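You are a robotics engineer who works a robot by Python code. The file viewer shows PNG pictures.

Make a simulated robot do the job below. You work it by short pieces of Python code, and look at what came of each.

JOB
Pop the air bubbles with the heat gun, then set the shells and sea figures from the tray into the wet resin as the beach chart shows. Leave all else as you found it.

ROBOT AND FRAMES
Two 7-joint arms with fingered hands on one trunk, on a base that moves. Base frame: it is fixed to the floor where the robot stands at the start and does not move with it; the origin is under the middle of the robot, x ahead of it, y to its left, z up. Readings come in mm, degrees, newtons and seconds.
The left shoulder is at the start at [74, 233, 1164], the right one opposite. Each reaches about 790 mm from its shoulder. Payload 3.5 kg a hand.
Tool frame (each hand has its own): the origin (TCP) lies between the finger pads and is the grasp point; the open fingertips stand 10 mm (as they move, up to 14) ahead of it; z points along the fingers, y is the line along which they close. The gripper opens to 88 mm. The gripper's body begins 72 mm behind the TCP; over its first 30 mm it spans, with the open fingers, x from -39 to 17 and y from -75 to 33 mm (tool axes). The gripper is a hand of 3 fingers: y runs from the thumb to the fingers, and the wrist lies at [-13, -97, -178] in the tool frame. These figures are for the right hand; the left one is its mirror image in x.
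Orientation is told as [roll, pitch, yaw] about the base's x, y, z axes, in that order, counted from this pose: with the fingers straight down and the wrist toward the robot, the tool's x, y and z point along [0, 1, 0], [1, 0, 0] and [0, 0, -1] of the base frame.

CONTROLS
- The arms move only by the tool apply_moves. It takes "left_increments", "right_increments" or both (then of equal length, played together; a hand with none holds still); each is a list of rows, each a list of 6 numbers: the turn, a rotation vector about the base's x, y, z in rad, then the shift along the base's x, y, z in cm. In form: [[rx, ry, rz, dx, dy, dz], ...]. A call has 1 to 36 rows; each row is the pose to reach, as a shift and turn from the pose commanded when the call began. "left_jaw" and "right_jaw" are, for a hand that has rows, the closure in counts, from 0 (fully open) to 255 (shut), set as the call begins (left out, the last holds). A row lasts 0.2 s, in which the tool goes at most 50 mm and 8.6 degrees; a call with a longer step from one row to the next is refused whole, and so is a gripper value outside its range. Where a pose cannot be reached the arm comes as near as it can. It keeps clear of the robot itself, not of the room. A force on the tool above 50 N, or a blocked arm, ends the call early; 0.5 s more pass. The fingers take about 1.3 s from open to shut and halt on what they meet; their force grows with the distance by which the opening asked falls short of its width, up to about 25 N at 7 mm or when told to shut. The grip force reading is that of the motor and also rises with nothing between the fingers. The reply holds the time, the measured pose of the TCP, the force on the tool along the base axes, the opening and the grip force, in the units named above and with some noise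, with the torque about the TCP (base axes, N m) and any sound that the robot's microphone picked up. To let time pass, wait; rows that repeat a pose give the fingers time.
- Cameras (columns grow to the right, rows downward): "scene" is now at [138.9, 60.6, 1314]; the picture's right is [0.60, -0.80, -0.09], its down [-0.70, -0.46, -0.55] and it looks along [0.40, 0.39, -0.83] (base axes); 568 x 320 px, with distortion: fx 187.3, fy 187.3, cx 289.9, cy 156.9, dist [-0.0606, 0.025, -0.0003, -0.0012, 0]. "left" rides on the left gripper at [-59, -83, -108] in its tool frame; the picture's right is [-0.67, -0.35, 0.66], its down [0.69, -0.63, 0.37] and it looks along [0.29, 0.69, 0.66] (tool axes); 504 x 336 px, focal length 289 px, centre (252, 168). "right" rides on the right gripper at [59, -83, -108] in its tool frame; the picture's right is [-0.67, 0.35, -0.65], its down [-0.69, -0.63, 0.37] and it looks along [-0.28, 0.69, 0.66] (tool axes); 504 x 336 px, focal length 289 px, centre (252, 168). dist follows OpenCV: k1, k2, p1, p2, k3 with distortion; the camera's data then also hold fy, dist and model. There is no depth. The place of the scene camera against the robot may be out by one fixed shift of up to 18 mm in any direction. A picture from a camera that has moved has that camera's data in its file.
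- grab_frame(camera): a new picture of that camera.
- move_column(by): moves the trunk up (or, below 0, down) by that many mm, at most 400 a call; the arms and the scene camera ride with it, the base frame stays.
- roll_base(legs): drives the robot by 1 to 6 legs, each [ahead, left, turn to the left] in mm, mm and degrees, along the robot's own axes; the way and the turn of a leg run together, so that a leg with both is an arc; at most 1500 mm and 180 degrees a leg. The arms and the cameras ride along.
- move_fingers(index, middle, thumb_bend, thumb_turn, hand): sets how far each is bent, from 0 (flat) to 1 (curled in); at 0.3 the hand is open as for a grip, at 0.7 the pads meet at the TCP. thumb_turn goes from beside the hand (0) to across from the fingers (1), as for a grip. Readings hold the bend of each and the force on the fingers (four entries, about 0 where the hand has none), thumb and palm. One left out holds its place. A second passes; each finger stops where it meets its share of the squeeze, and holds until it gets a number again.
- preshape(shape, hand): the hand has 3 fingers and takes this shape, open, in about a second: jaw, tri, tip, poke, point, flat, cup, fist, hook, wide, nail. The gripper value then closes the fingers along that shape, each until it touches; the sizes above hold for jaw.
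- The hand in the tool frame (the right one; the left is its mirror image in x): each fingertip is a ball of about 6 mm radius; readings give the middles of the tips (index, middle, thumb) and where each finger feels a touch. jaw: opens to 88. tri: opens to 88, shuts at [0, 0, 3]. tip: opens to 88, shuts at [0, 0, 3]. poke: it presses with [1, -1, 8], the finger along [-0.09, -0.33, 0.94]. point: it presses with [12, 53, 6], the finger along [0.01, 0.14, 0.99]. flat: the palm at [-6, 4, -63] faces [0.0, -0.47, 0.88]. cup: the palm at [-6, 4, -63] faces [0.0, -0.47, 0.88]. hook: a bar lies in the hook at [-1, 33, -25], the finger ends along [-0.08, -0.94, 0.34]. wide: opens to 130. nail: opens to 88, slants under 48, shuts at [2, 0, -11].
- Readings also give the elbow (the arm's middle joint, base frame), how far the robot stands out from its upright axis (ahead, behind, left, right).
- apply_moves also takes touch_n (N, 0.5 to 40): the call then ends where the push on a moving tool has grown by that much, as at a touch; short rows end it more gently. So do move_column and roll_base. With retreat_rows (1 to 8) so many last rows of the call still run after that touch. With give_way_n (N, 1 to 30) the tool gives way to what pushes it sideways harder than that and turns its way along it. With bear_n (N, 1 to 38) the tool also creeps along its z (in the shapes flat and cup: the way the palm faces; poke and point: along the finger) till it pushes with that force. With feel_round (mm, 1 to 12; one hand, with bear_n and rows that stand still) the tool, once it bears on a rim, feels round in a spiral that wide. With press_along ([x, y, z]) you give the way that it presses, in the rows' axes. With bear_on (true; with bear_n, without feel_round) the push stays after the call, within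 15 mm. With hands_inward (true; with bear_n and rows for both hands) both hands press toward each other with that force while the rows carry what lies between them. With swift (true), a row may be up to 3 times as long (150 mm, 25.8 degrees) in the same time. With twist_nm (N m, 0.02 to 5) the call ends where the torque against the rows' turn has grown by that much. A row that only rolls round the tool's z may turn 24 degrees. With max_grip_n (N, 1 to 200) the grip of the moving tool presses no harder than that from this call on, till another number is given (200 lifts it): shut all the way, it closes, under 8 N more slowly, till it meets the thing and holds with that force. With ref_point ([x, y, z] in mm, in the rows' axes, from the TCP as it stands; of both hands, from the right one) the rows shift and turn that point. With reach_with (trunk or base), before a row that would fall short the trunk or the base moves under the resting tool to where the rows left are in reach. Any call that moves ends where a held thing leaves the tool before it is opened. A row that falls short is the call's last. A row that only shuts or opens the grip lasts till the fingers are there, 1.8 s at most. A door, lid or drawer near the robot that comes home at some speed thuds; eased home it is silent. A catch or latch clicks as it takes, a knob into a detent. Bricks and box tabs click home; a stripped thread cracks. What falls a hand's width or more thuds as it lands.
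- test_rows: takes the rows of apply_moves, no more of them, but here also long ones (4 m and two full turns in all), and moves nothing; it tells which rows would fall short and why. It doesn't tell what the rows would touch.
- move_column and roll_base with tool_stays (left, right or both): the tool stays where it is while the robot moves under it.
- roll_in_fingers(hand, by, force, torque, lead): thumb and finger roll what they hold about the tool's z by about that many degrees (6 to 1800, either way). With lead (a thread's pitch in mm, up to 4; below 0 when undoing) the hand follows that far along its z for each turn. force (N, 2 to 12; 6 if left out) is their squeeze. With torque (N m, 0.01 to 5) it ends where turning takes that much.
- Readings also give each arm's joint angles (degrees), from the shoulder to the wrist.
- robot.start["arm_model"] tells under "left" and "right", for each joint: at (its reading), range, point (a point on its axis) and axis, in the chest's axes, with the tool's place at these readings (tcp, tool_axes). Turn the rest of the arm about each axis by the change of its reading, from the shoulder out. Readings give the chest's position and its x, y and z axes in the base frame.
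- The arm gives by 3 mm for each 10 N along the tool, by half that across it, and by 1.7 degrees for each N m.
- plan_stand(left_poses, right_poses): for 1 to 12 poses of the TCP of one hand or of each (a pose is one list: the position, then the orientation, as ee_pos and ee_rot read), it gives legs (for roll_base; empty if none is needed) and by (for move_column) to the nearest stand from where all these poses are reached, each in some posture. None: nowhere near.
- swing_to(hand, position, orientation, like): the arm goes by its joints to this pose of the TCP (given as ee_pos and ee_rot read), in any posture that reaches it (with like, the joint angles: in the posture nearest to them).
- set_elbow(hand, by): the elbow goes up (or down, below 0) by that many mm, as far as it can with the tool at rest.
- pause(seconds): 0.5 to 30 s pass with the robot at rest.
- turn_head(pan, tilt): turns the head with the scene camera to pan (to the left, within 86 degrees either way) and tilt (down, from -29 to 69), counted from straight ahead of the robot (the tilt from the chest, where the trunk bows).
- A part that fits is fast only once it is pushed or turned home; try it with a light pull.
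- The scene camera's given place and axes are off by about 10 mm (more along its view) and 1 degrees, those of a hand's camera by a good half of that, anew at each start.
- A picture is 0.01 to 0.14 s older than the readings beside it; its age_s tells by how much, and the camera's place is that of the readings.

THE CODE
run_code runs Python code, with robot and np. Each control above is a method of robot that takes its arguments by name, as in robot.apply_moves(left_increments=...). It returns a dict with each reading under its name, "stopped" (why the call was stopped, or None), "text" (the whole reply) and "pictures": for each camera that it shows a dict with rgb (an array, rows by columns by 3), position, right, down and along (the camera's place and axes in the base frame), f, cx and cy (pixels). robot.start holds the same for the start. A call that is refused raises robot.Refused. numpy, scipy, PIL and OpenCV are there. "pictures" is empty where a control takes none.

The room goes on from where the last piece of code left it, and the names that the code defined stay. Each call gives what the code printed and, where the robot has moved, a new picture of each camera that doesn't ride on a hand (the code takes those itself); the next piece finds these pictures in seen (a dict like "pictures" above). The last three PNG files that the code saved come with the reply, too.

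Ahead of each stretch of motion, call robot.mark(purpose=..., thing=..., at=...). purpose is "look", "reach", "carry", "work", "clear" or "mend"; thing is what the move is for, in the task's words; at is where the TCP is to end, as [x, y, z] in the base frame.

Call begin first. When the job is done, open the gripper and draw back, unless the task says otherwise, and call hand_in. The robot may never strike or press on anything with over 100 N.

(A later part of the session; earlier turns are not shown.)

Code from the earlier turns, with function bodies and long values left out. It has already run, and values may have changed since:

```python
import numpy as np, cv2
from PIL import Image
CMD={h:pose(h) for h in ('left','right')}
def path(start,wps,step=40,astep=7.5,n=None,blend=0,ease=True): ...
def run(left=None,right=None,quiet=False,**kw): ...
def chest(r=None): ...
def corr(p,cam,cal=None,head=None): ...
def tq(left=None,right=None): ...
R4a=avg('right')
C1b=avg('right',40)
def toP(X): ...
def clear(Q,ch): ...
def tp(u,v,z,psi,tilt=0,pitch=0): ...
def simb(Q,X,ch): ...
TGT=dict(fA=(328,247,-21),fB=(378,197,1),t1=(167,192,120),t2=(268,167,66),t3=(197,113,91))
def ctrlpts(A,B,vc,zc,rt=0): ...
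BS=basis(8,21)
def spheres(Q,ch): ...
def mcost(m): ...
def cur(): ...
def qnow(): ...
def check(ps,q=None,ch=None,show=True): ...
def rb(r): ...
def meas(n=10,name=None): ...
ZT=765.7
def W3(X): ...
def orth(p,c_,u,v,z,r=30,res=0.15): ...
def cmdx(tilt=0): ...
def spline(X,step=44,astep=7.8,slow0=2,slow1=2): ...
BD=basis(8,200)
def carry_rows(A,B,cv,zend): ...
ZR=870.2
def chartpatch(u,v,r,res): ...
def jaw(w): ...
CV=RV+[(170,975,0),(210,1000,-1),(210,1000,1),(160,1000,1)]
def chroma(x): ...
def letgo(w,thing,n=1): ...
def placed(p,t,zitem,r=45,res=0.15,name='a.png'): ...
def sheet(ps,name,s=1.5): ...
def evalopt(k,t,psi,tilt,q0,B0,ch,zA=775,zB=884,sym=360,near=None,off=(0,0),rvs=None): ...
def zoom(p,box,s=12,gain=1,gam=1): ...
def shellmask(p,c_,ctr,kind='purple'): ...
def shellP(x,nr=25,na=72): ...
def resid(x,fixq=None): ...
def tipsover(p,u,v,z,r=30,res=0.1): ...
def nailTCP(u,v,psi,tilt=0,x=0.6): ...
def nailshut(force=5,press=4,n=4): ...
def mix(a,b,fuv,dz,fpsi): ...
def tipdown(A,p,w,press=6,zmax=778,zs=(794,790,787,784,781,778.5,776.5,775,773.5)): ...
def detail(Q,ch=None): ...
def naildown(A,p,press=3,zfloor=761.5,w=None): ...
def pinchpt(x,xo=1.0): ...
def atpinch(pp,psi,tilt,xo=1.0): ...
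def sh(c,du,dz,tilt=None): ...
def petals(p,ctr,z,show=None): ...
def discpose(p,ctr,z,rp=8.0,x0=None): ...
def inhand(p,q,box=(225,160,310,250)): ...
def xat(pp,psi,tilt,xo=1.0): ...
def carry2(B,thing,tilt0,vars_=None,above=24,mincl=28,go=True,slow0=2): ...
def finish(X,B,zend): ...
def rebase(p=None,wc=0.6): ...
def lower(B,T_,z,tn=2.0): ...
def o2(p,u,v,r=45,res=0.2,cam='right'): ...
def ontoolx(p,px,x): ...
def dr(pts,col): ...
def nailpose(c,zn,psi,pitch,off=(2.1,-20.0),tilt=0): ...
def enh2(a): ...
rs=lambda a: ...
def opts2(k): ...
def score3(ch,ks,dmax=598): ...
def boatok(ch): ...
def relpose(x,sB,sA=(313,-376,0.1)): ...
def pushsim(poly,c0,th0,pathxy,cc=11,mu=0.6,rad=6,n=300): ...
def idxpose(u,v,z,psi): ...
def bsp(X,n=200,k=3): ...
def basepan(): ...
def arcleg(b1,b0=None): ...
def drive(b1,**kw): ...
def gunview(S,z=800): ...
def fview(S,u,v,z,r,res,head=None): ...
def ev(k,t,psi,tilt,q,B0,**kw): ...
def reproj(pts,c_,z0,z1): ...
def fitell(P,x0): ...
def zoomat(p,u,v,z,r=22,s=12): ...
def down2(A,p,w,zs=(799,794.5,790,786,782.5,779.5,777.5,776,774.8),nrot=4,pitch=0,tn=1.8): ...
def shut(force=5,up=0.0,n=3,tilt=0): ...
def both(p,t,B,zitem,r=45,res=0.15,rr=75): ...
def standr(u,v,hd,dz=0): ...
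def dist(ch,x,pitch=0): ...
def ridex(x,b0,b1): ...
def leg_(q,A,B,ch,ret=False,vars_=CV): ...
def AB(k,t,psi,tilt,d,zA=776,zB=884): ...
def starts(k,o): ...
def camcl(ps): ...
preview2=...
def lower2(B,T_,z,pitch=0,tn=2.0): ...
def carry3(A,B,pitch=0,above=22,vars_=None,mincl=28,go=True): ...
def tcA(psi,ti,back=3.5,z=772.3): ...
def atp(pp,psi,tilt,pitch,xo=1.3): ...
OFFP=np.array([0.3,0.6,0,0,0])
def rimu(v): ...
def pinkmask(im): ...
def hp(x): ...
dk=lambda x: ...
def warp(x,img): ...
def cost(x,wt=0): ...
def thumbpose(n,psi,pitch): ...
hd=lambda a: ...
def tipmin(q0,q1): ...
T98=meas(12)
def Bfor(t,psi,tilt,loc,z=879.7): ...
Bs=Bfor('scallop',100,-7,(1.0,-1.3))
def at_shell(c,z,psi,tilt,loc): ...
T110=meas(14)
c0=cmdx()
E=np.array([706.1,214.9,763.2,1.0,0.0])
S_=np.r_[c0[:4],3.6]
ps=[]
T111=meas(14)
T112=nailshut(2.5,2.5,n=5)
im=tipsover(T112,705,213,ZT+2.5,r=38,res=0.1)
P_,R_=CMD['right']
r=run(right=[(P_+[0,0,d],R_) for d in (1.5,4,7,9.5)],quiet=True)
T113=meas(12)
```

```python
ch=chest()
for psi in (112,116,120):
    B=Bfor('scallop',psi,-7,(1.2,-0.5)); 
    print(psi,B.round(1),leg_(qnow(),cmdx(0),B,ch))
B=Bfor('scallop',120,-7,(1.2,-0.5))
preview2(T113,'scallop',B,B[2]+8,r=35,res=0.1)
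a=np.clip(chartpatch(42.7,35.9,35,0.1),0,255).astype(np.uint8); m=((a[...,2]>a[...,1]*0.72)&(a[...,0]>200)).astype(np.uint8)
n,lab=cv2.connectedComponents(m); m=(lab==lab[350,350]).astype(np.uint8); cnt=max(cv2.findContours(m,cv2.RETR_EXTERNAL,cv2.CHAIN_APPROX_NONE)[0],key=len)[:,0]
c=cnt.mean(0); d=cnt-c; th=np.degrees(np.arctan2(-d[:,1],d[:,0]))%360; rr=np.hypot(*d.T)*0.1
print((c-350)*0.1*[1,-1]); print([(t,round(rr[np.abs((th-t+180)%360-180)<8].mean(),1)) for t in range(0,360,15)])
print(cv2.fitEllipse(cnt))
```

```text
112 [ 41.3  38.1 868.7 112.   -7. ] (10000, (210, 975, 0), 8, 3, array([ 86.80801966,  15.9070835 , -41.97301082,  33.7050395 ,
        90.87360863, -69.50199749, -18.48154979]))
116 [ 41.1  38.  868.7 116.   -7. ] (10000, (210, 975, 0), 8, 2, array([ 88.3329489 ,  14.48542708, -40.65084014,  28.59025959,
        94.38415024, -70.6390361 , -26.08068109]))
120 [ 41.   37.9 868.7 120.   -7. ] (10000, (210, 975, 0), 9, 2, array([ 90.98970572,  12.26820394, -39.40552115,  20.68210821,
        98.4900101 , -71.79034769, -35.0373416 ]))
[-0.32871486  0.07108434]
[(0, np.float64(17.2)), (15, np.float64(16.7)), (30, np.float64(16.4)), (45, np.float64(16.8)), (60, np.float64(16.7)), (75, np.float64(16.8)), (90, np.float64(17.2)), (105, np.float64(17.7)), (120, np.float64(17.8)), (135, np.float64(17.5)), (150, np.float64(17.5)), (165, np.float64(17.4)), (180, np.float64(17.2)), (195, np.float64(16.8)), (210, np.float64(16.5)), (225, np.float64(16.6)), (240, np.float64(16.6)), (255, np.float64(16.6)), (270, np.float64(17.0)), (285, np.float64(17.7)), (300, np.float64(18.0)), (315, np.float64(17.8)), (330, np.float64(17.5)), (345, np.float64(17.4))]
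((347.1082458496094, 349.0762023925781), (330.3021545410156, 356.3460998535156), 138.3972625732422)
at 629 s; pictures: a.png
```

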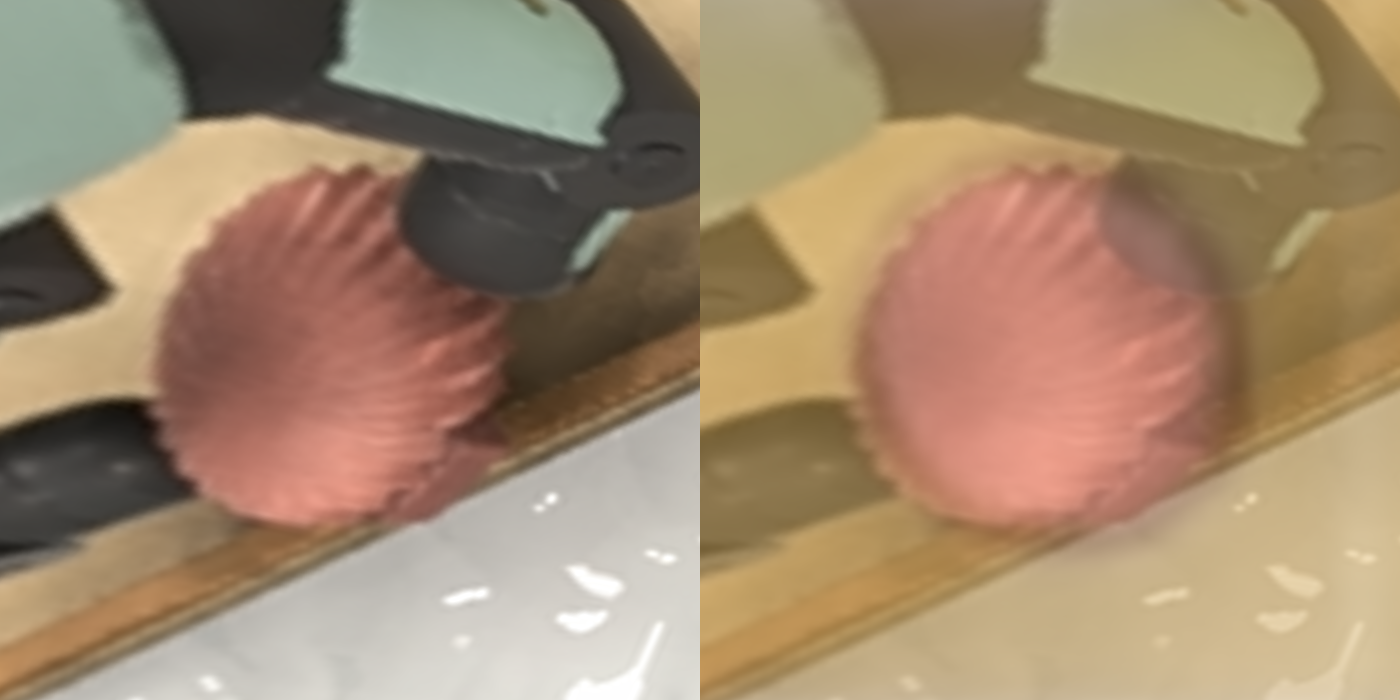

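```python
print(CV); 
B=Bfor('scallop',118,-7,(1.2,-0.5)); A=cmdx(0)
ps,Y=carry_rows(A,B+OFFP,(210,975,0),B[2]+24); Q=check(ps); print(clear(Q,ch).round()); print(np.c_[Y.round(),Q.round()].astype(int))
S,rad=spheres(Q,ch); print(S[-1].round(),rad)
```

```text
[(210, 975, 0), (250, 1030, 1), (250, 1030, -1), (170, 975, 0), (210, 1000, -1), (210, 1000, 1), (160, 1000, 1)]
n 24 err 0.1 cl {'bottle': 19, 'panel': 69} mar 2 q2 dq 19 end [ 91.  16. -45.  28. 101. -73. -27.]
[ 71.  69.  55.  56.  65.  71.  73.  72.  69.  71.  80.  95. 114. 111.
  87.  60.  38.  24.  19.  23.  30.  41.  52.  51.]
[[ 705  214  781    1    0   67  120 -113  125   28  -46  137]
 [ 705  213  806    2    0   67  124 -109  127   34  -45  129]
 [ 703  213  849    6    0   65  132 -101  130   44  -41  114]
 [ 698  213  890   12   -1   61  138  -92  131   55  -34   96]
 [ 688  212  921   19   -1   54  142  -83  131   67  -26   78]
 [ 672  211  941   27   -2   48  145  -75  130   80  -20   61]
 [ 650  209  954   34   -2   45  145  -70  129   95  -18   42]
 [ 620  205  963   42   -2   48  142  -67  128  104  -22   31]
 [ 581  200  968   49   -3   49  137  -61  128  106  -27   29]
 [ 539  194  972   56   -3   48  131  -54  126  106  -33   30]
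 [ 497  188  973   62   -4   48  123  -46  124  105  -41   32]
 [ 456  180  973   67   -4   49  112  -39  121  104  -51   34]
 [ 414  172  973   73   -4   53  100  -37  118  103  -62   35]
 [ 373  163  971   78   -5   58   90  -38  114  102  -70   35]
 [ 332  152  969   83   -5   64   81  -40  109  101  -74   33]
 [ 292  139  967   88   -5   68   73  -42  104  101  -77   30]
 [ 252  126  963   93   -5   72   65  -44   97  100  -79   26]
 [ 213  111  959   98   -6   76   58  -45   90  100  -80   21]
 [ 174   96  953  102   -6   79   50  -47   82  100  -80   14]
 [ 136   80  946  107   -6   82   42  -47   72  100  -79    7]
 [  98   63  936  112   -7   85   34  -47   61  100  -78   -2]
 [  63   48  919  116   -7   88   25  -47   45  101  -76  -14]
 [  46   41  902  117   -7   91   19  -46   33  101  -74  -23]
 [  41   39  893  118   -7   91   16  -45   28  101  -73  -27]]
[[ 660. -166. 1109.]
 [ 597. -127. 1099.]
 [ 533.  -87. 1088.]
 [ 469.  -48. 1078.]
 [ 406.   -8. 1068.]
 [ 351.    9. 1068.]
 [ 296.   26. 1069.]
 [ 241.   42. 1070.]
 [ 186.   59. 1070.]
 [ 131.   76. 1071.]
 [ 123.   91. 1060.]
 [ 139.   61. 1082.]
 [  99.   65. 1027.]
 [ 148.   14.  993.]
 [ 124.   32. 1008.]
 [  79.   54.  993.]
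 [  52.   40.  968.]
 [  25.   23.  942.]
 [  78.   51.  942.]] [70. 65. 65. 65. 65. 54. 47. 44. 43. 57. 46. 46. 42. 27. 20. 38. 30. 22.
 20.]
at 629 s; pictures: none, as the robot has not moved
```

```python
def cp2(A,B,vc,zc,fr,u3,v4,z4):
    C=ctrlpts(np.array([A],float),np.array([B],float),vc,zc,0)[0]
    C[3,0]=u3; C[4,1]=v4; C[4,2]=z4
    for i,f in zip((2,3,4,5),fr): C[i,3:]=A[3:]+f*(B[3:]-A[3:])
    return C
A=cmdx(0); B=Bfor('scallop',118,-7,(1.2,-0.5))
import itertools
opts=list(itertools.product((170,210,250,290),(940,975,1010,1045),((.08,.36,.7,.98),(0,.1,.45,.95),(0,0,.2,.9),(-.05,-.1,.1,.8),(.2,.65,.95,1),(0,0,0,.6)),(600,650,700),(80,140,200,260),(950,990,1030)))
Cs=np.array([cp2(A,B,*o) for o in opts]); 
Qe,m=simb(np.tile(qnow(),(len(opts),1)),BS@Cs,ch); c=mcost(m); idx=np.argsort(c)[:14]
for i in idx: print(opts[i],round(c[i]),{k:round(v[i]) for k,v in m.items()},Qe[i].round())
```

```text
(250, 940, (0, 0.1, 0.45, 0.95), 600, 260, 950) 26 {'mar': 13, 'cl': 45, 'err': 6, 'jm': 18, 'rows': 20, 'q6': 45, 'selfc': 197, 'ez': 1066} [ 92.  16. -56.  25. 111. -67. -31.]
(250, 940, (0, 0.1, 0.45, 0.95), 600, 260, 990) 26 {'mar': 13, 'cl': 45, 'err': 6, 'jm': 18, 'rows': 20, 'q6': 45, 'selfc': 196, 'ez': 1065} [ 92.  16. -55.  25. 109. -67. -31.]
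(250, 940, (0, 0.1, 0.45, 0.95), 600, 200, 990) 26 {'mar': 13, 'cl': 45, 'err': 6, 'jm': 19, 'rows': 20, 'q6': 45, 'selfc': 196, 'ez': 1064} [ 91.  16. -54.  25. 108. -67. -31.]
(250, 940, (0, 0.1, 0.45, 0.95), 600, 200, 950) 26 {'mar': 13, 'cl': 45, 'err': 6, 'jm': 20, 'rows': 20, 'q6': 45, 'selfc': 196, 'ez': 1065} [ 92.  16. -55.  25. 110. -67. -31.]
(290, 940, (0, 0.1, 0.45, 0.95), 600, 260, 950) 26 {'mar': 15, 'cl': 45, 'err': 6, 'jm': 18, 'rows': 20, 'q6': 45, 'selfc': 197, 'ez': 1066} [ 92.  16. -57.  25. 112. -66. -31.]
(250, 940, (0, 0.1, 0.45, 0.95), 600, 200, 1030) 26 {'mar': 13, 'cl': 45, 'err': 6, 'jm': 18, 'rows': 20, 'q6': 45, 'selfc': 196, 'ez': 1063} [ 91.  15. -52.  25. 107. -68. -31.]
(210, 940, (0, 0.1, 0.45, 0.95), 600, 260, 950) 26 {'mar': 12, 'cl': 45, 'err': 6, 'jm': 19, 'rows': 20, 'q6': 46, 'selfc': 197, 'ez': 1065} [ 92.  16. -56.  25. 110. -67. -31.]
(250, 940, (0, 0.1, 0.45, 0.95), 600, 260, 1030) 26 {'mar': 13, 'cl': 45, 'err': 6, 'jm': 17, 'rows': 20, 'q6': 45, 'selfc': 196, 'ez': 1064} [ 91.  16. -53.  25. 108. -68. -31.]
(290, 940, (0, 0.1, 0.45, 0.95), 600, 260, 990) 26 {'mar': 15, 'cl': 45, 'err': 6, 'jm': 17, 'rows': 20, 'q6': 45, 'selfc': 196, 'ez': 1065} [ 92.  16. -56.  25. 110. -67. -31.]
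(210, 940, (0, 0.1, 0.45, 0.95), 600, 260, 990) 26 {'mar': 12, 'cl': 45, 'err': 6, 'jm': 18, 'rows': 20, 'q6': 46, 'selfc': 196, 'ez': 1064} [ 92.  16. -54.  25. 109. -67. -31.]
(290, 940, (0, 0.1, 0.45, 0.95), 600, 200, 950) 26 {'mar': 15, 'cl': 45, 'err': 6, 'jm': 19, 'rows': 20, 'q6': 45, 'selfc': 197, 'ez': 1066} [ 92.  16. -56.  25. 111. -67. -31.]
(290, 940, (0, 0.1, 0.45, 0.95), 600, 200, 990) 26 {'mar': 15, 'cl': 45, 'err': 6, 'jm': 18, 'rows': 20, 'q6': 45, 'selfc': 196, 'ez': 1065} [ 92.  16. -55.  25. 109. -67. -31.]
(290, 940, (0, 0.1, 0.45, 0.95), 650, 260, 950) 26 {'mar': 13, 'cl': 45, 'err': 7, 'jm': 18, 'rows': 20, 'q6': 43, 'selfc': 197, 'ez': 1065} [ 92.  16. -56.  25. 110. -67. -31.]
(210, 940, (0, 0.1, 0.45, 0.95), 600, 200, 950) 26 {'mar': 12, 'cl': 45, 'err': 6, 'jm': 20, 'rows': 20, 'q6': 46, 'selfc': 196, 'ez': 1065} [ 92.  16. -55.  25. 109. -67. -31.]
at 629 s; pictures: none, as the robot has not moved
```

```python
rebase(T113); A=cmdx(0); B=Bfor('scallop',119,-7,(1.2,-0.5)); B[1]-=0.6
X=BD@cp2(A,B+OFFP,240,942,(0,0.1,0.45,0.95),600,200,950); zend=B[2]+24
i=np.nonzero(X[:,2]>=zend)[0][-1]; X=X[:i+1].copy(); e=B+OFFP-X[-1]; e[2]=zend-X[-1,2]; X+=np.clip(np.linspace(-3,1,len(X)),0,1)[:,None]**2*e
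ps,Y=spline(X,slow0=2,slow1=3); Q=check(ps); msg=tq(right=ps+[tp(*(B+OFFP))]); print(msg); cl=clear(Q,ch); print(cl.round()); print(Y.round().astype(int))
T114=None
if msg.startswith('every') and cl.min()>35:
    robot.mark(purpose='carry',thing='pink scallop shell',at=tp(*B)[0].round().tolist())
    r=run(right=ps,quiet=True); rb(r); T114=meas(10); print(toP(T114['tcp'][0]).round(1))
    Image.fromarray(inhand(T113,T114)).save('b.png')
    both(T114,'scallop',B,17.5,r=35,res=0.1)
```

```text
n 23 err 0.1 cl {'bottle': 47, 'panel': 69} mar 13 q2 dq 14 end [ 94.  17. -55.  27. 112. -70. -30.]
every row is in reach
[ 72.  71.  58.  57.  62.  68.  78.  92. 105. 105. 106. 106. 101.  85.
  70.  58.  50.  47.  47.  49.  53.  57.  51.]
[[706 214 780   1   0]
 [705 215 805   1   0]
 [701 218 847   2   0]
 [687 223 886   3   0]
 [656 228 914   7   0]
 [616 231 929  12  -1]
 [575 230 936  18  -1]
 [533 227 941  24  -1]
 [491 221 944  30  -2]
 [449 213 946  37  -2]
 [408 204 947  44  -3]
 [367 192 947  51  -3]
 [327 179 948  59  -3]
 [288 164 948  66  -4]
 [251 147 947  74  -4]
 [214 130 946  81  -5]
 [179 112 944  89  -5]
 [144  94 941  96  -6]
 [110  75 935 104  -6]
 [ 76  57 925 111  -7]
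 [ 54  44 911 116  -7]
 [ 44  39 898 118  -7]
 [ 41  38 893 119  -7]]
t 634.1 None at [ 41.9  37.1 894.  118.6] rot [-7.2, 0.6, 129.3] F [0.0, -0.5, -0.6] w 29.6 g 2.6 ff [2.3, 0.0, 0.1, 0.1, 1.9, 0.0] 
  tips [2.0, 19.6, -10.8] [1.7, -23.4, -11.1] q [ 92.  20. -55.  34. 108. -70. -24.]
  >> right_touch: [[0.4, 16.2, -8.4], -, [2.2, -18.0, -9.7]]
[ 40.2  37.  891.2]
at 634 s; pictures: scene, b.png, a.png, c.png
```

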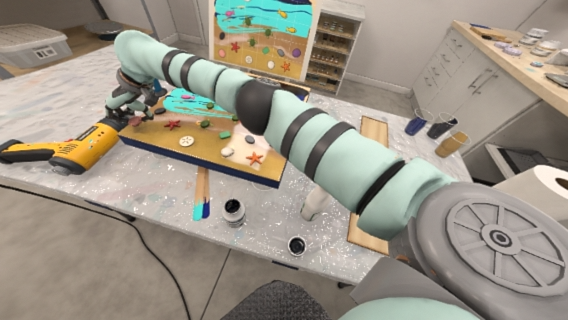

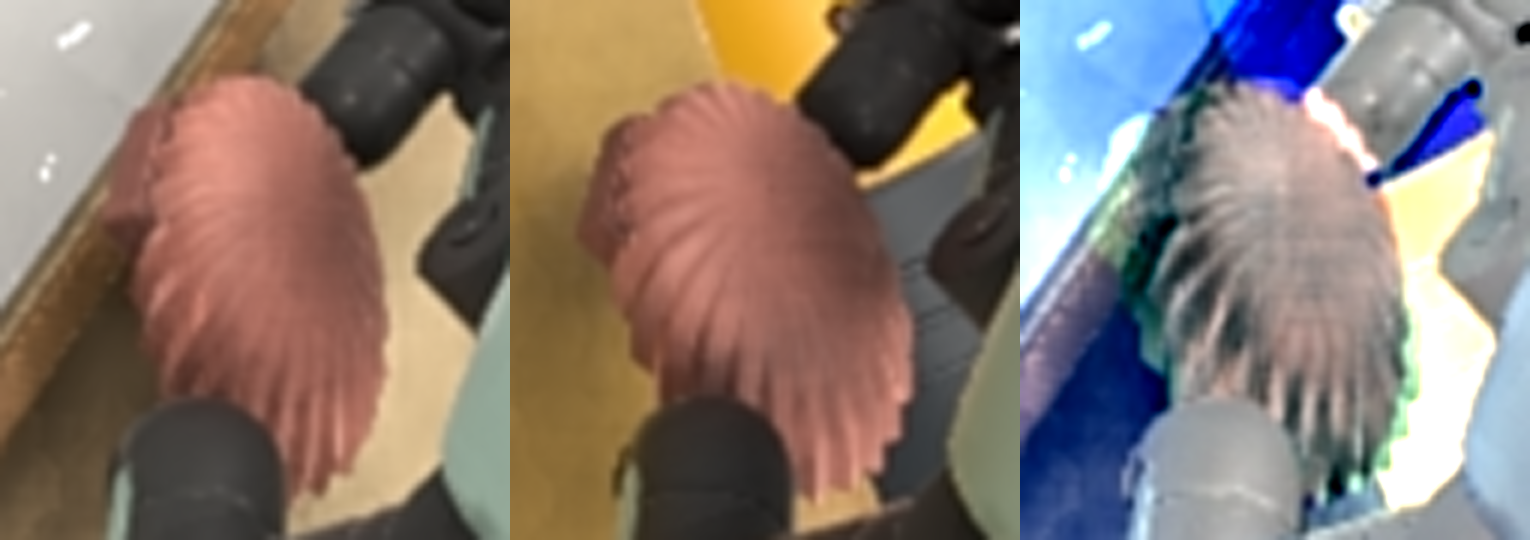

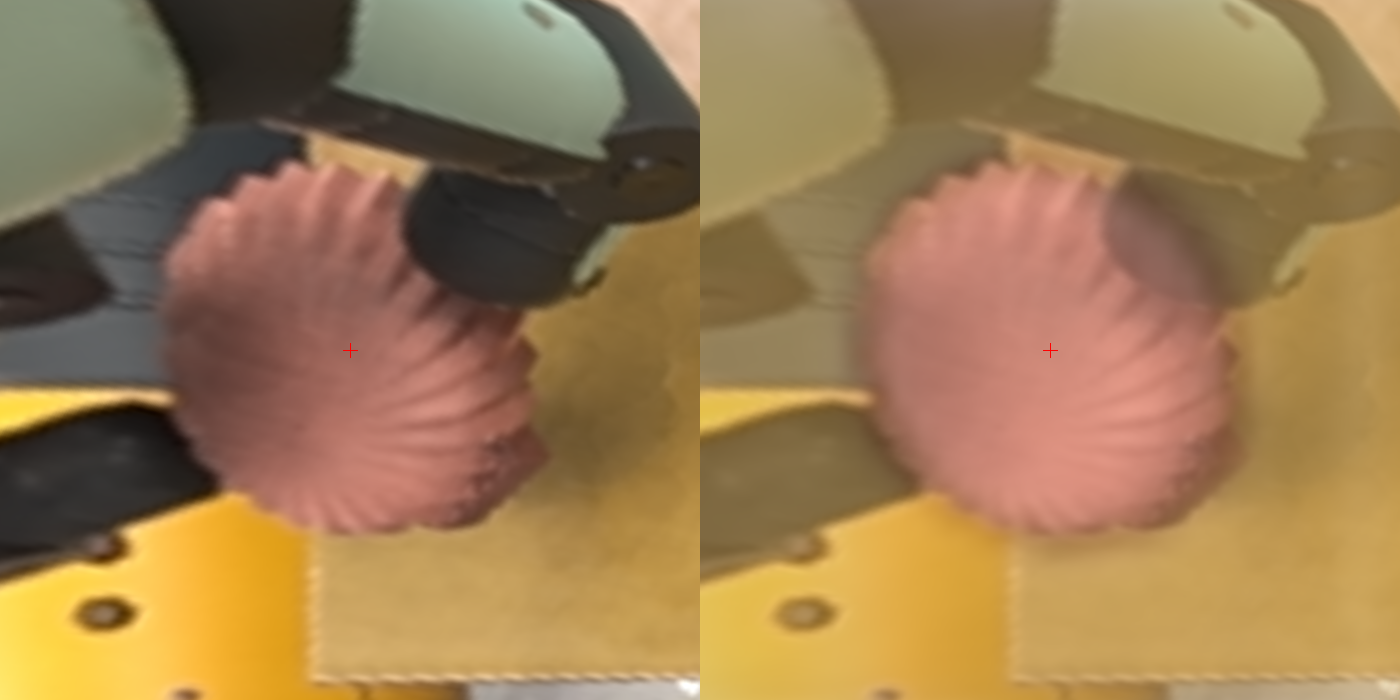

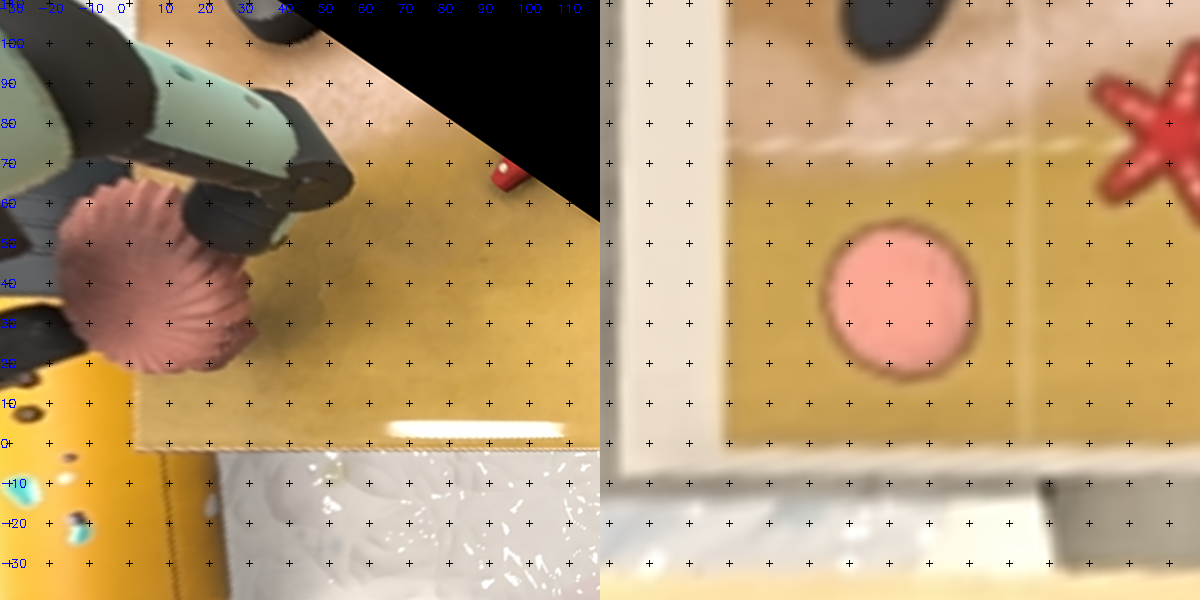

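```python
rebase(T114)
for tl in (-2,-3.5,-5,-7):
    B=Bfor('scallop',116,tl,(1.8,-0.8)); B[0]+=1.0; B[1]-=0.6
    x=B+OFFP; x[2]=868.6; pre=x.copy(); pre[2]+=8
    ps=path(CMD['right'],[tp(*pre),tp(*x)],step=5,ease=False); Q=check(ps); msg=tq(right=ps); print(tl,B.round(1),msg)
    if msg.startswith('every') and Q[-1,3]>18: break
print('use',B)
```

```text
n 5 err 1.1 cl {'bottle': 57, 'panel': 45} mar 9 q4 dq 7 end [ 96.  11. -51.  11. 114. -71. -35.]
-2 [ 42.   36.9 868.6 116.   -2. ] every row is in reach
n 5 err 0.0 cl {'bottle': 56, 'panel': 45} mar 18 q4 dq 6 end [ 93.  14. -52.  20. 111. -70. -31.]
-3.5 [ 41.9  37.2 868.6 116.   -3.5] every row is in reach
use [ 41.89363498  37.1786595  868.63077763 116.          -3.5       ]
at 634 s; pictures: scene
```

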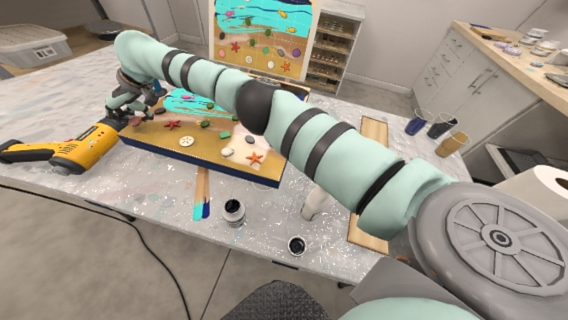

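```python
r=run(right=ps,touch_n=2.0,quiet=True); rb(r)
T115=meas(6); print(toP(T115['tcp'][0]).round(1))
zz=0.6*toP(T115['tcp'][0])[2]+0.4*cur()[2]; print(zz)
if zz<871.5:
    T116=letgo(43,'pink scallop shell'); placed(T116,'scallop',0,r=45,res=0.12)
```

```text
t 636.4 None at [ 42.5  38.6 869.5 115.8] rot [-3.9, 0.1, 126.5] F [-0.6, -1.0, -0.5] w 29.6 g 3.1 ff [2.2, 0.0, 0.0, 0.0, 1.9, 0.1] 
  tips [2.0, 19.6, -10.8] [1.7, -23.4, -11.1] q [ 92.  17. -55.  27. 111. -69. -27.]
  >> right_touch: [[1.6, 16.0, -8.4], -, [1.9, -18.3, -10.5]]
[ 42.4  39.2 868.5]
868.8779250926802
t 637.5 None at [ 42.1  38.6 869.8 115.9] rot [-3.9, 0.1, 126.6] F [0.1, -0.2, -0.6] w 41.8 g 0.1 ff [0.0, 0.1, 0.0, 0.1, 0.1, 0.0] 
  tips [1.1, 26.3, -10.2] [0.5, -28.4, -10.6] q [ 92.  17. -55.  26. 111. -69. -27.]
at 638 s; pictures: scene, a.png
```

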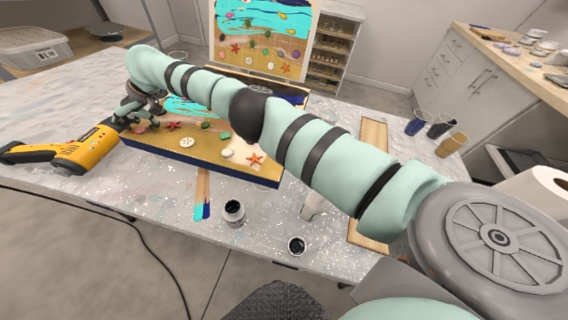

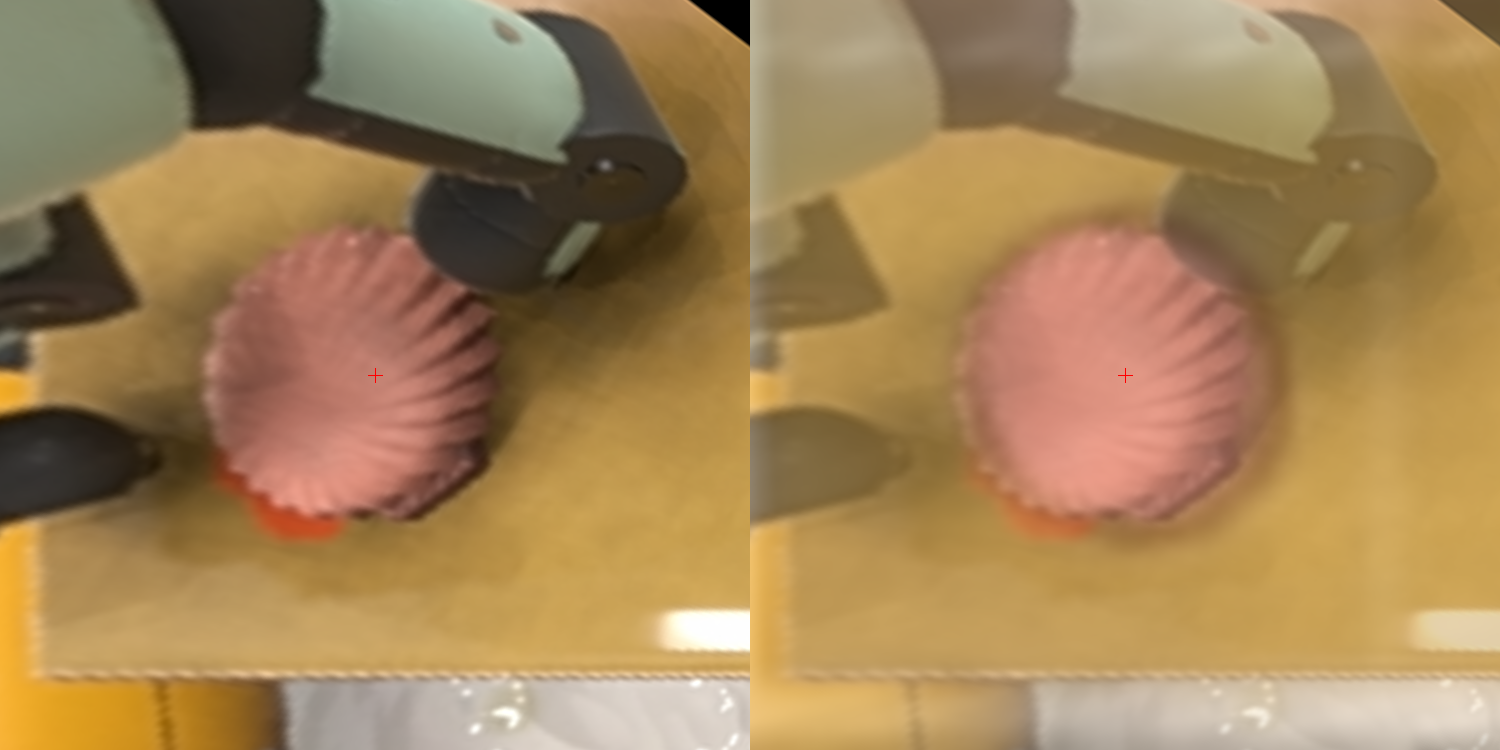

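```python
ch=chest(); p=T116; c_=corr(p,'right'); P0_,R0_=p['tcp']
camloc=R0_.T@(c_['position']-P0_); axl={a:R0_.T@c_[a] for a in ('right','down','along')}
g=T98['f32']; hm=(((g[...,1]>g[...,0]*1.06)|(g.max(2)<95))).astype(np.uint8); hm[:95]=0; hm[:,:225]=0; hm=cv2.dilate(hm,np.ones((9,9)))
U,Vv=np.meshgrid(np.arange(10,456,15.),np.arange(10,456,15.)); G_=W3(np.c_[U.ravel(),Vv.ravel(),np.full(U.size,ZR)])
def cover(x):
    P_,R_=tp(*x); C=P_+R_@camloc; d=G_-C; z=d@(R_@axl['along']); px=252+289*(d@(R_@axl['right']))/z; py=168+289*(d@(R_@axl['down']))/z
    ok=(z>0)&(px>2)&(px<501)&(py>2)&(py<333); ok[ok]&=hm[py[ok].astype(int),px[ok].astype(int)]==0
    return ok,np.linalg.norm(d,axis=1)
out=[]
for u in (200,300,400,480,560,640):
  for v in (100,160,220):
    for z in (960,1000,1040):
      for psi in (0,20,40,60,80):
        ok,d=cover([u,v,z,psi,0]); out.append((round(ok.mean(),2),u,v,z,psi,round(d[ok].mean()) if ok.any() else 0))
out.sort(reverse=True)
for o in out[:15]: print(o)
print([o for o in out if o[1]==300][:3],[o for o in out if o[1]==400][:3],[o for o in out if o[1]==640][:3])
```

```text
(np.float64(0.76), 400, 100, 1040, 40, 433)
(np.float64(0.74), 480, 160, 1040, 60, 462)
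(np.float64(0.74), 480, 100, 1040, 60, 481)
(np.float64(0.73), 560, 220, 1040, 80, 513)
(np.float64(0.73), 400, 160, 1040, 60, 424)
(np.float64(0.72), 480, 220, 1040, 80, 457)
(np.float64(0.72), 400, 100, 1040, 60, 435)
(np.float64(0.7), 560, 160, 1040, 80, 524)
(np.float64(0.7), 560, 100, 1040, 60, 531)
(np.float64(0.7), 400, 220, 1040, 80, 413)
(np.float64(0.69), 640, 160, 1040, 80, 596)
(np.float64(0.69), 480, 160, 1040, 80, 462)
(np.float64(0.69), 300, 100, 1040, 40, 409)
(np.float64(0.68), 560, 160, 1040, 60, 505)
(np.float64(0.68), 480, 100, 1040, 40, 456)
[(np.float64(0.69), 300, 100, 1040, 40, 409), (np.float64(0.68), 300, 100, 1040, 20, 408), (np.float64(0.63), 300, 160, 1040, 40, 395)] [(np.float64(0.76), 400, 100, 1040, 40, 433), (np.float64(0.73), 400, 160, 1040, 60, 424), (np.float64(0.72), 400, 100, 1040, 60, 435)] [(np.float64(0.69), 640, 160, 1040, 80, 596), (np.float64(0.67), 640, 220, 1040, 80, 581), (np.float64(0.64), 640, 100, 1040, 80, 611)]
at 638 s; pictures: none, as the robot has not moved
```

```python
rebase(T116); c0=cmdx(-3.5)
def bez(C,n=200):
    C=np.array(C,float); t=np.linspace(0,1,n)[:,None]; from math import comb; m=len(C)-1
    return sum(comb(m,i)*t**i*(1-t)**(m-i)*C[i] for i in range(m+1))
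best=[]
for E in ([400,140,1020,55,0],[400,160,1010,50,0],[420,170,1010,45,0],[380,130,1010,45,0],[400,140,1000,40,0],[440,180,1000,45,0]):
    C=[c0,c0+[0,0,35,0,0],c0+[0,0,60,0,0],[130,90,980,85,-2],[280,150,E[2],E[3]+10,0],E]
    ps,Y=spline(bez(C),slow0=3); print(E,round(cover(E)[0].mean(),2)); Q=check(ps)
    for E2 in ([650,200,970,15,0],[640,220,990,35,0]):
        ps2,Y2=spline(np.linspace(E,E2,50)); Q2=check(ps2,q=Q[-1])
print(Y[:6].round())
```

```text
[400, 140, 1020, 55, 0] 0.7
n 13 err 0.3 cl {'bottle': 52, 'panel': 52} mar 14 q4 dq 17 end [ 86. 101. -62. 124. 102. -74.  69.]
n 9 err 0.0 cl {} mar 5 q2 dq 7 end [ 76. 142. -82. 134.  87. -53.  78.]
n 9 err 0.0 cl {} mar 6 q2 dq 7 end [ 80. 141. -84. 125. 107. -45.  37.]
[400, 160, 1010, 50, 0] 0.65
n 14 err 0.4 cl {'bottle': 51, 'panel': 51} mar 14 q4 dq 16 end [ 85. 100. -64. 122.  99. -74.  73.]
n 9 err 0.0 cl {} mar 5 q2 dq 7 end [ 76. 142. -83. 134.  87. -53.  78.]
n 8 err 0.0 cl {} mar 6 q2 dq 9 end [ 80. 141. -84. 125. 107. -45.  37.]
[420, 170, 1010, 45, 0] 0.62
n 14 err 0.3 cl {'bottle': 52, 'panel': 52} mar 14 q4 dq 17 end [ 85. 104. -66. 123.  98. -75.  76.]
n 8 err 0.0 cl {} mar 5 q2 dq 8 end [ 78. 142. -83. 134.  87. -54.  78.]
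n 8 err 0.0 cl {} mar 6 q2 dq 8 end [ 82. 141. -85. 125. 107. -46.  37.]
[380, 130, 1010, 45, 0] 0.66
n 14 err 0.4 cl {'bottle': 52, 'panel': 51} mar 14 q4 dq 16 end [ 91.  95. -67. 125.  97. -84.  89.]
n 9 err 0.0 cl {} mar 5 q2 dq 8 end [ 81. 142. -86. 134.  87. -56.  78.]
n 9 err 0.0 cl {} mar 6 q2 dq 10 end [ 85. 141. -86. 125. 106. -48.  38.]
[400, 140, 1000, 40, 0] 0.61
n 14 err 0.3 cl {'bottle': 52, 'panel': 52} mar 14 q4 dq 17 end [ 89.  98. -68. 127.  95. -84.  94.]
n 9 err 0.0 cl {} mar 5 q2 dq 7 end [ 81. 142. -86. 134.  87. -56.  78.]
n 9 err 0.0 cl {} mar 6 q2 dq 10 end [ 85. 141. -87. 125. 106. -49.  38.]
[440, 180, 1000, 45, 0] 0.56
n 15 err 0.4 cl {'bottle': 51, 'panel': 51} mar 14 q4 dq 17 end [ 82. 108. -66. 123.  97. -69.  72.]
n 8 err 0.0 cl {} mar 5 q2 dq 7 end [ 75. 142. -82. 134.  87. -52.  78.]
n 7 err 0.0 cl {} mar 6 q2 dq 9 end [ 80. 141. -84. 125. 107. -45.  37.]
[[ 42.  39. 875. 116.  -3.]
 [ 44.  40. 892. 115.  -3.]
 [ 58.  47. 915. 111.  -3.]
 [ 83.  60. 935. 104.  -3.]
 [111.  73. 949.  97.  -2.]
 [141.  86. 961.  89.  -2.]]
at 638 s; pictures: none, as the robot has not moved
```

```python
E=[400,140,1020,55,0]
C=[c0,c0+[0,0,35,0,0],c0+[0,0,60,0,0],[130,90,980,85,-2],[280,150,E[2],E[3]+10,0],E]
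ps,Y=spline(bez(C),slow0=3); Q=check(ps); msg=tq(right=ps); print(msg)
if msg.startswith('every'):
    robot.mark(purpose='clear',thing='pink scallop shell',at=np.round(ps[-1][0]).tolist())
    r=run(right=ps,quiet=True); rb(r)
    F1=meas(30); print(toP(F1['tcp'][0]).round(1))
    Image.fromarray(cv2.resize(F1['rgb'],None,fx=3,fy=3,interpolation=cv2.INTER_CUBIC)).save('b.png')
    a=np.clip(orth(F1,corr(F1,'right'),228,228,ZR+2,245,0.55),0,255).astype(np.uint8); b=np.clip(chartpatch(228,228,245,0.55),0,255).astype(np.uint8)
    for k,t in TGT.items():
        for im in (a,b): cv2.drawMarker(im,(int((t[0]+17)/0.55),int((473-t[1])/0.55)),(255,0,0),0,10,1)
    Image.fromarray(np.hstack([a,b])).save('a.png')
```

```text
n 13 err 0.3 cl {'bottle': 52, 'panel': 52} mar 14 q4 dq 17 end [ 86. 101. -62. 124. 102. -74.  69.]
every row is in reach
t 641.2 None at [ 401.3  139.5 1019.4   55.1] rot [-0.3, 0.6, 65.8] F [-0.3, 0.7, -0.3] w 41.9 g 0.1 ff [0.0, 0.0, 0.1, 0.0, 0.0, 0.0] 
  tips [1.1, 26.3, -10.2] [0.5, -28.4, -10.6] q [ 86. 101. -61. 124. 103. -75.  69.]
[ 400.1  140.1 1018.9]
at 641 s; pictures: scene, b.png, a.png
```

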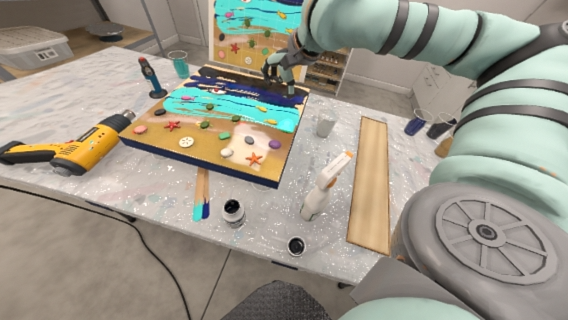

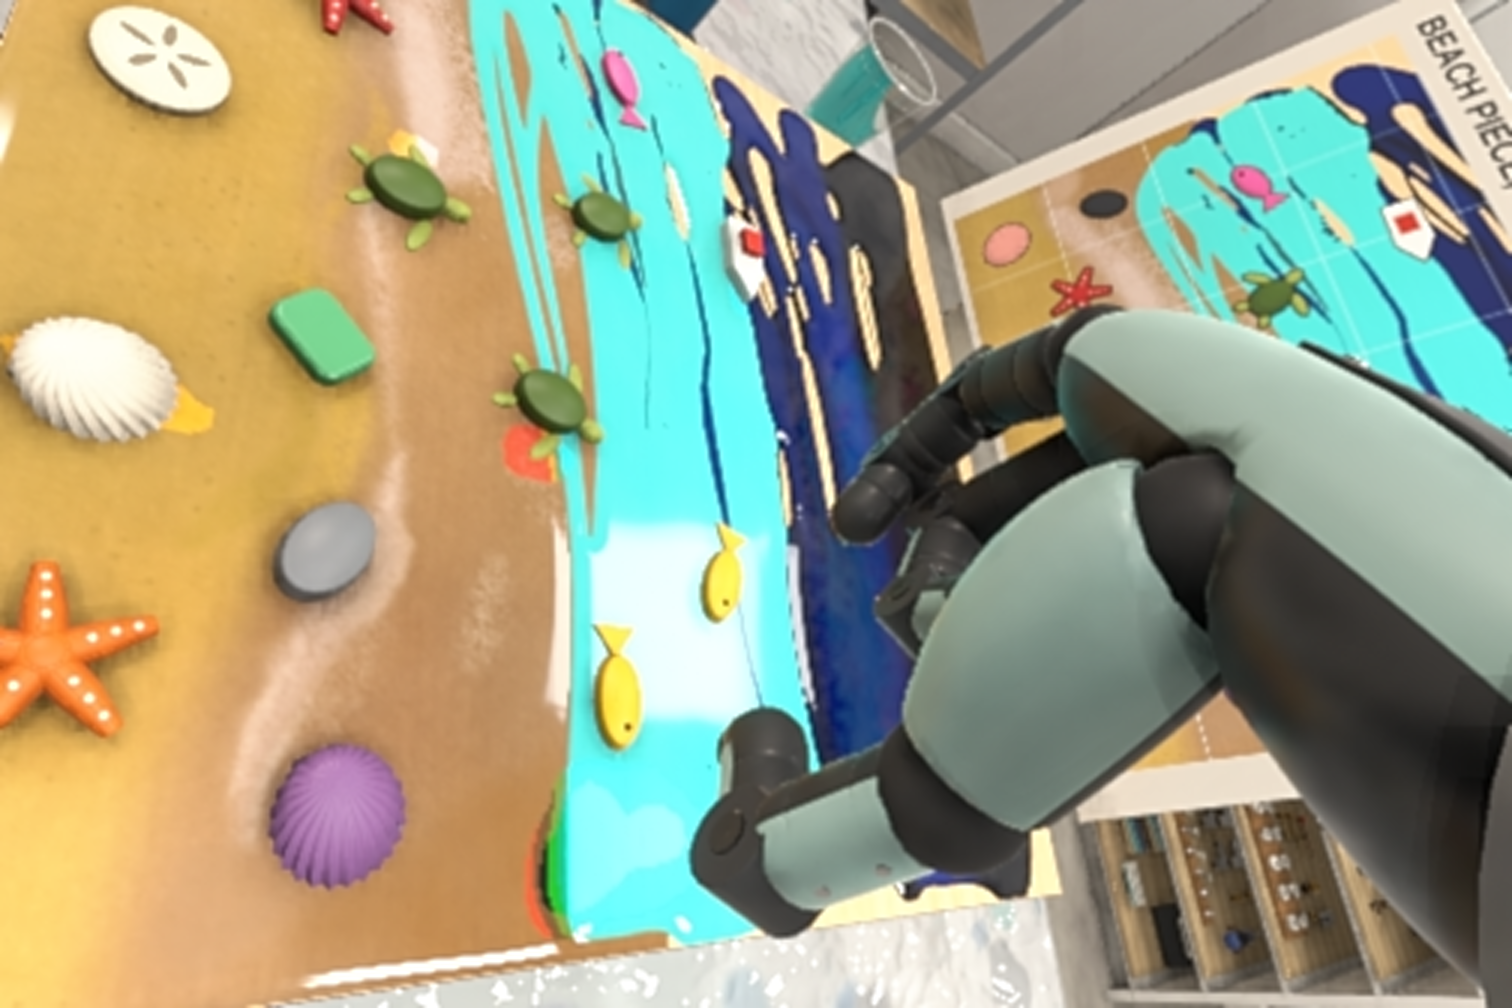

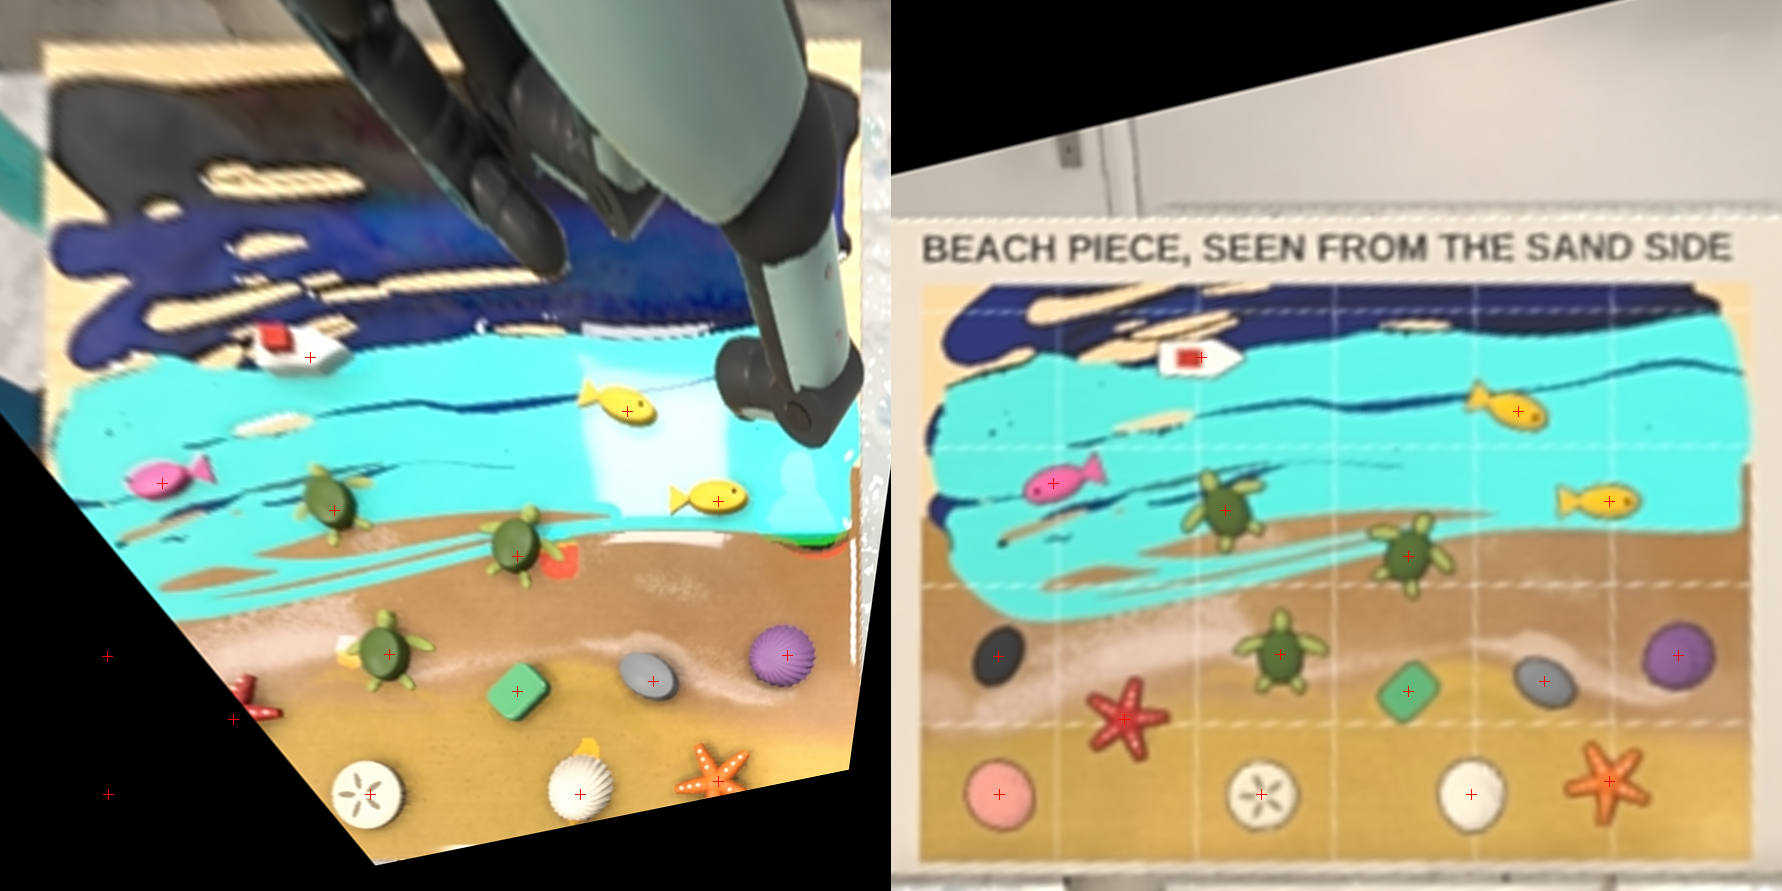

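```python
L=[]
for k,q in list(globals().items()):
    if isinstance(q,dict) and 'rgb' in q and 'position' in q:
        t=q.get('r',{}).get('t') if isinstance(q.get('r'),dict) else q.get('t')
        C=toP(np.array(q['position'])); 
        if t is None or t<165: L.append((k,t,q['rgb'].shape[1],C.round().tolist()))
print(L)
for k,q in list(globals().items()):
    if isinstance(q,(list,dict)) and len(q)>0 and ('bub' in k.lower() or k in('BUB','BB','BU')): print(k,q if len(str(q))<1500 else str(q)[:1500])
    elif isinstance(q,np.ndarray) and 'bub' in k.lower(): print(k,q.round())
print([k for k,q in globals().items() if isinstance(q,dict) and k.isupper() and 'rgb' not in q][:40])
```

```text
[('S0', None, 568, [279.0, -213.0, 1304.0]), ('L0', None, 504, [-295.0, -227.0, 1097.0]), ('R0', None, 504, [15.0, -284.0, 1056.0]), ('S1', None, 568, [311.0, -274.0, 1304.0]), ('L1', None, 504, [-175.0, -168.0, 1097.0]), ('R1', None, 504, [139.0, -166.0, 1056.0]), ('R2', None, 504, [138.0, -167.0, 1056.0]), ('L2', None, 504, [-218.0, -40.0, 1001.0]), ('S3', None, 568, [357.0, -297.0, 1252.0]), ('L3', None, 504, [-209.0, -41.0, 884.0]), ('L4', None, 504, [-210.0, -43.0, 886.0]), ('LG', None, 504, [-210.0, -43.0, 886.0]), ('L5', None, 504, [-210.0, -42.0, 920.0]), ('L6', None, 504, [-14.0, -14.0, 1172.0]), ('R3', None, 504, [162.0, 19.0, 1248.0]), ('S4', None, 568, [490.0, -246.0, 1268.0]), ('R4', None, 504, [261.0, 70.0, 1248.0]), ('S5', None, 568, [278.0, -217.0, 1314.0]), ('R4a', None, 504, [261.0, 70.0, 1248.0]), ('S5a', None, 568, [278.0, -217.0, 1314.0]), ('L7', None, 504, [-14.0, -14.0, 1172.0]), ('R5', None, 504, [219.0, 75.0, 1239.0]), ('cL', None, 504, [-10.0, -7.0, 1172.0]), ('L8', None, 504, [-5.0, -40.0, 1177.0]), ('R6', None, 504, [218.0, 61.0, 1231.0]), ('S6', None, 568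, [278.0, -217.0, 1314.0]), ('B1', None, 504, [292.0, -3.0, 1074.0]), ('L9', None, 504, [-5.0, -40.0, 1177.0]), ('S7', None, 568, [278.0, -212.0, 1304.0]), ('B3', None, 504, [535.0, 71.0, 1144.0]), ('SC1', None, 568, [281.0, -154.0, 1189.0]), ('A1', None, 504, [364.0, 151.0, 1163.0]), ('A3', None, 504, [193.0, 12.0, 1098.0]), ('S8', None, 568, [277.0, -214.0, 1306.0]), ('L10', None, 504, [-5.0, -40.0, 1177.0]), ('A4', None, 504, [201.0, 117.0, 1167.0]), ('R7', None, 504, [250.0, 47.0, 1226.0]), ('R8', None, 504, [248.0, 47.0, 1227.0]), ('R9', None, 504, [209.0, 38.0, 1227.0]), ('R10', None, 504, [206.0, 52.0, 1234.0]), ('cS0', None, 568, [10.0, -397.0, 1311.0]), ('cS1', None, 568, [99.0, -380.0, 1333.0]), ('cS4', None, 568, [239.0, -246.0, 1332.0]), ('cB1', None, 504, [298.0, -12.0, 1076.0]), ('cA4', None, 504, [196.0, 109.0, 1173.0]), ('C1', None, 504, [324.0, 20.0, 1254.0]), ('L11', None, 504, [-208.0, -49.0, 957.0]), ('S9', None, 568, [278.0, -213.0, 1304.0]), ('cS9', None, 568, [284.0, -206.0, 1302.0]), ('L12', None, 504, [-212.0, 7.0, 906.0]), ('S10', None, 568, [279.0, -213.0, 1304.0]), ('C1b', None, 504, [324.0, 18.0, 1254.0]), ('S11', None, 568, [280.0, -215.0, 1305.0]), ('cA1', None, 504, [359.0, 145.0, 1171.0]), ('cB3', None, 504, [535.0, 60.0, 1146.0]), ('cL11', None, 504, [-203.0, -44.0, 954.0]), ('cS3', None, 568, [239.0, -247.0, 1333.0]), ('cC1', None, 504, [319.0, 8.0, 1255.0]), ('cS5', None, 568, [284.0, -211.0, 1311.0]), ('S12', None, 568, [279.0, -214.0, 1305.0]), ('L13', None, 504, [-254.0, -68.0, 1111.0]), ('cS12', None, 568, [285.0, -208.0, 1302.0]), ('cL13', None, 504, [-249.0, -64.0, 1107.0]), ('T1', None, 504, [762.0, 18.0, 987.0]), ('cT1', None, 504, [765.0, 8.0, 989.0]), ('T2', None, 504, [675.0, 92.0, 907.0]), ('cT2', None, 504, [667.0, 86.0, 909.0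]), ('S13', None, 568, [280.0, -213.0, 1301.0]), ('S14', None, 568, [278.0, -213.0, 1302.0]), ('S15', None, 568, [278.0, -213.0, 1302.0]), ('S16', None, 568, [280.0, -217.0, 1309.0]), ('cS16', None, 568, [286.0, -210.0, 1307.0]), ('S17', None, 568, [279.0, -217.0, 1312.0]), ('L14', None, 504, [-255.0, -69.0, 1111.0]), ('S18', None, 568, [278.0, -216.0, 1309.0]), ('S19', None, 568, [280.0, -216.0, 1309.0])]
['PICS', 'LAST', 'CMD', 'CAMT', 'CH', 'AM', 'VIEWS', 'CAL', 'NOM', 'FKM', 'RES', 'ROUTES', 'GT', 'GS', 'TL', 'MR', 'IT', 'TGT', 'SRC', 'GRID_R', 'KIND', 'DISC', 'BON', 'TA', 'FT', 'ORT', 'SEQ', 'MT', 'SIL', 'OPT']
at 641 s; pictures: none, as the robot has not moved
```

```python
def o_(q,res=0.7):
    q=dict(q); q.setdefault('f32',q['rgb'].astype(np.float32)); return np.clip(orth(q,corr(q,'right'),228,228,ZR,240,res),0,255).astype(np.uint8)
Image.fromarray(np.hstack([o_(R4a,0.55),o_(C1b,0.55)])).save('a.png')
Image.fromarray(np.hstack([zoom(F1,(60,90,290,335),4),])).save('b.png')
Image.fromarray(np.hstack([zoom(F1,(60,0,330,150),5),])).save('c.png')
```

```text
at 641 s; pictures: a.png, b.png, c.png
```

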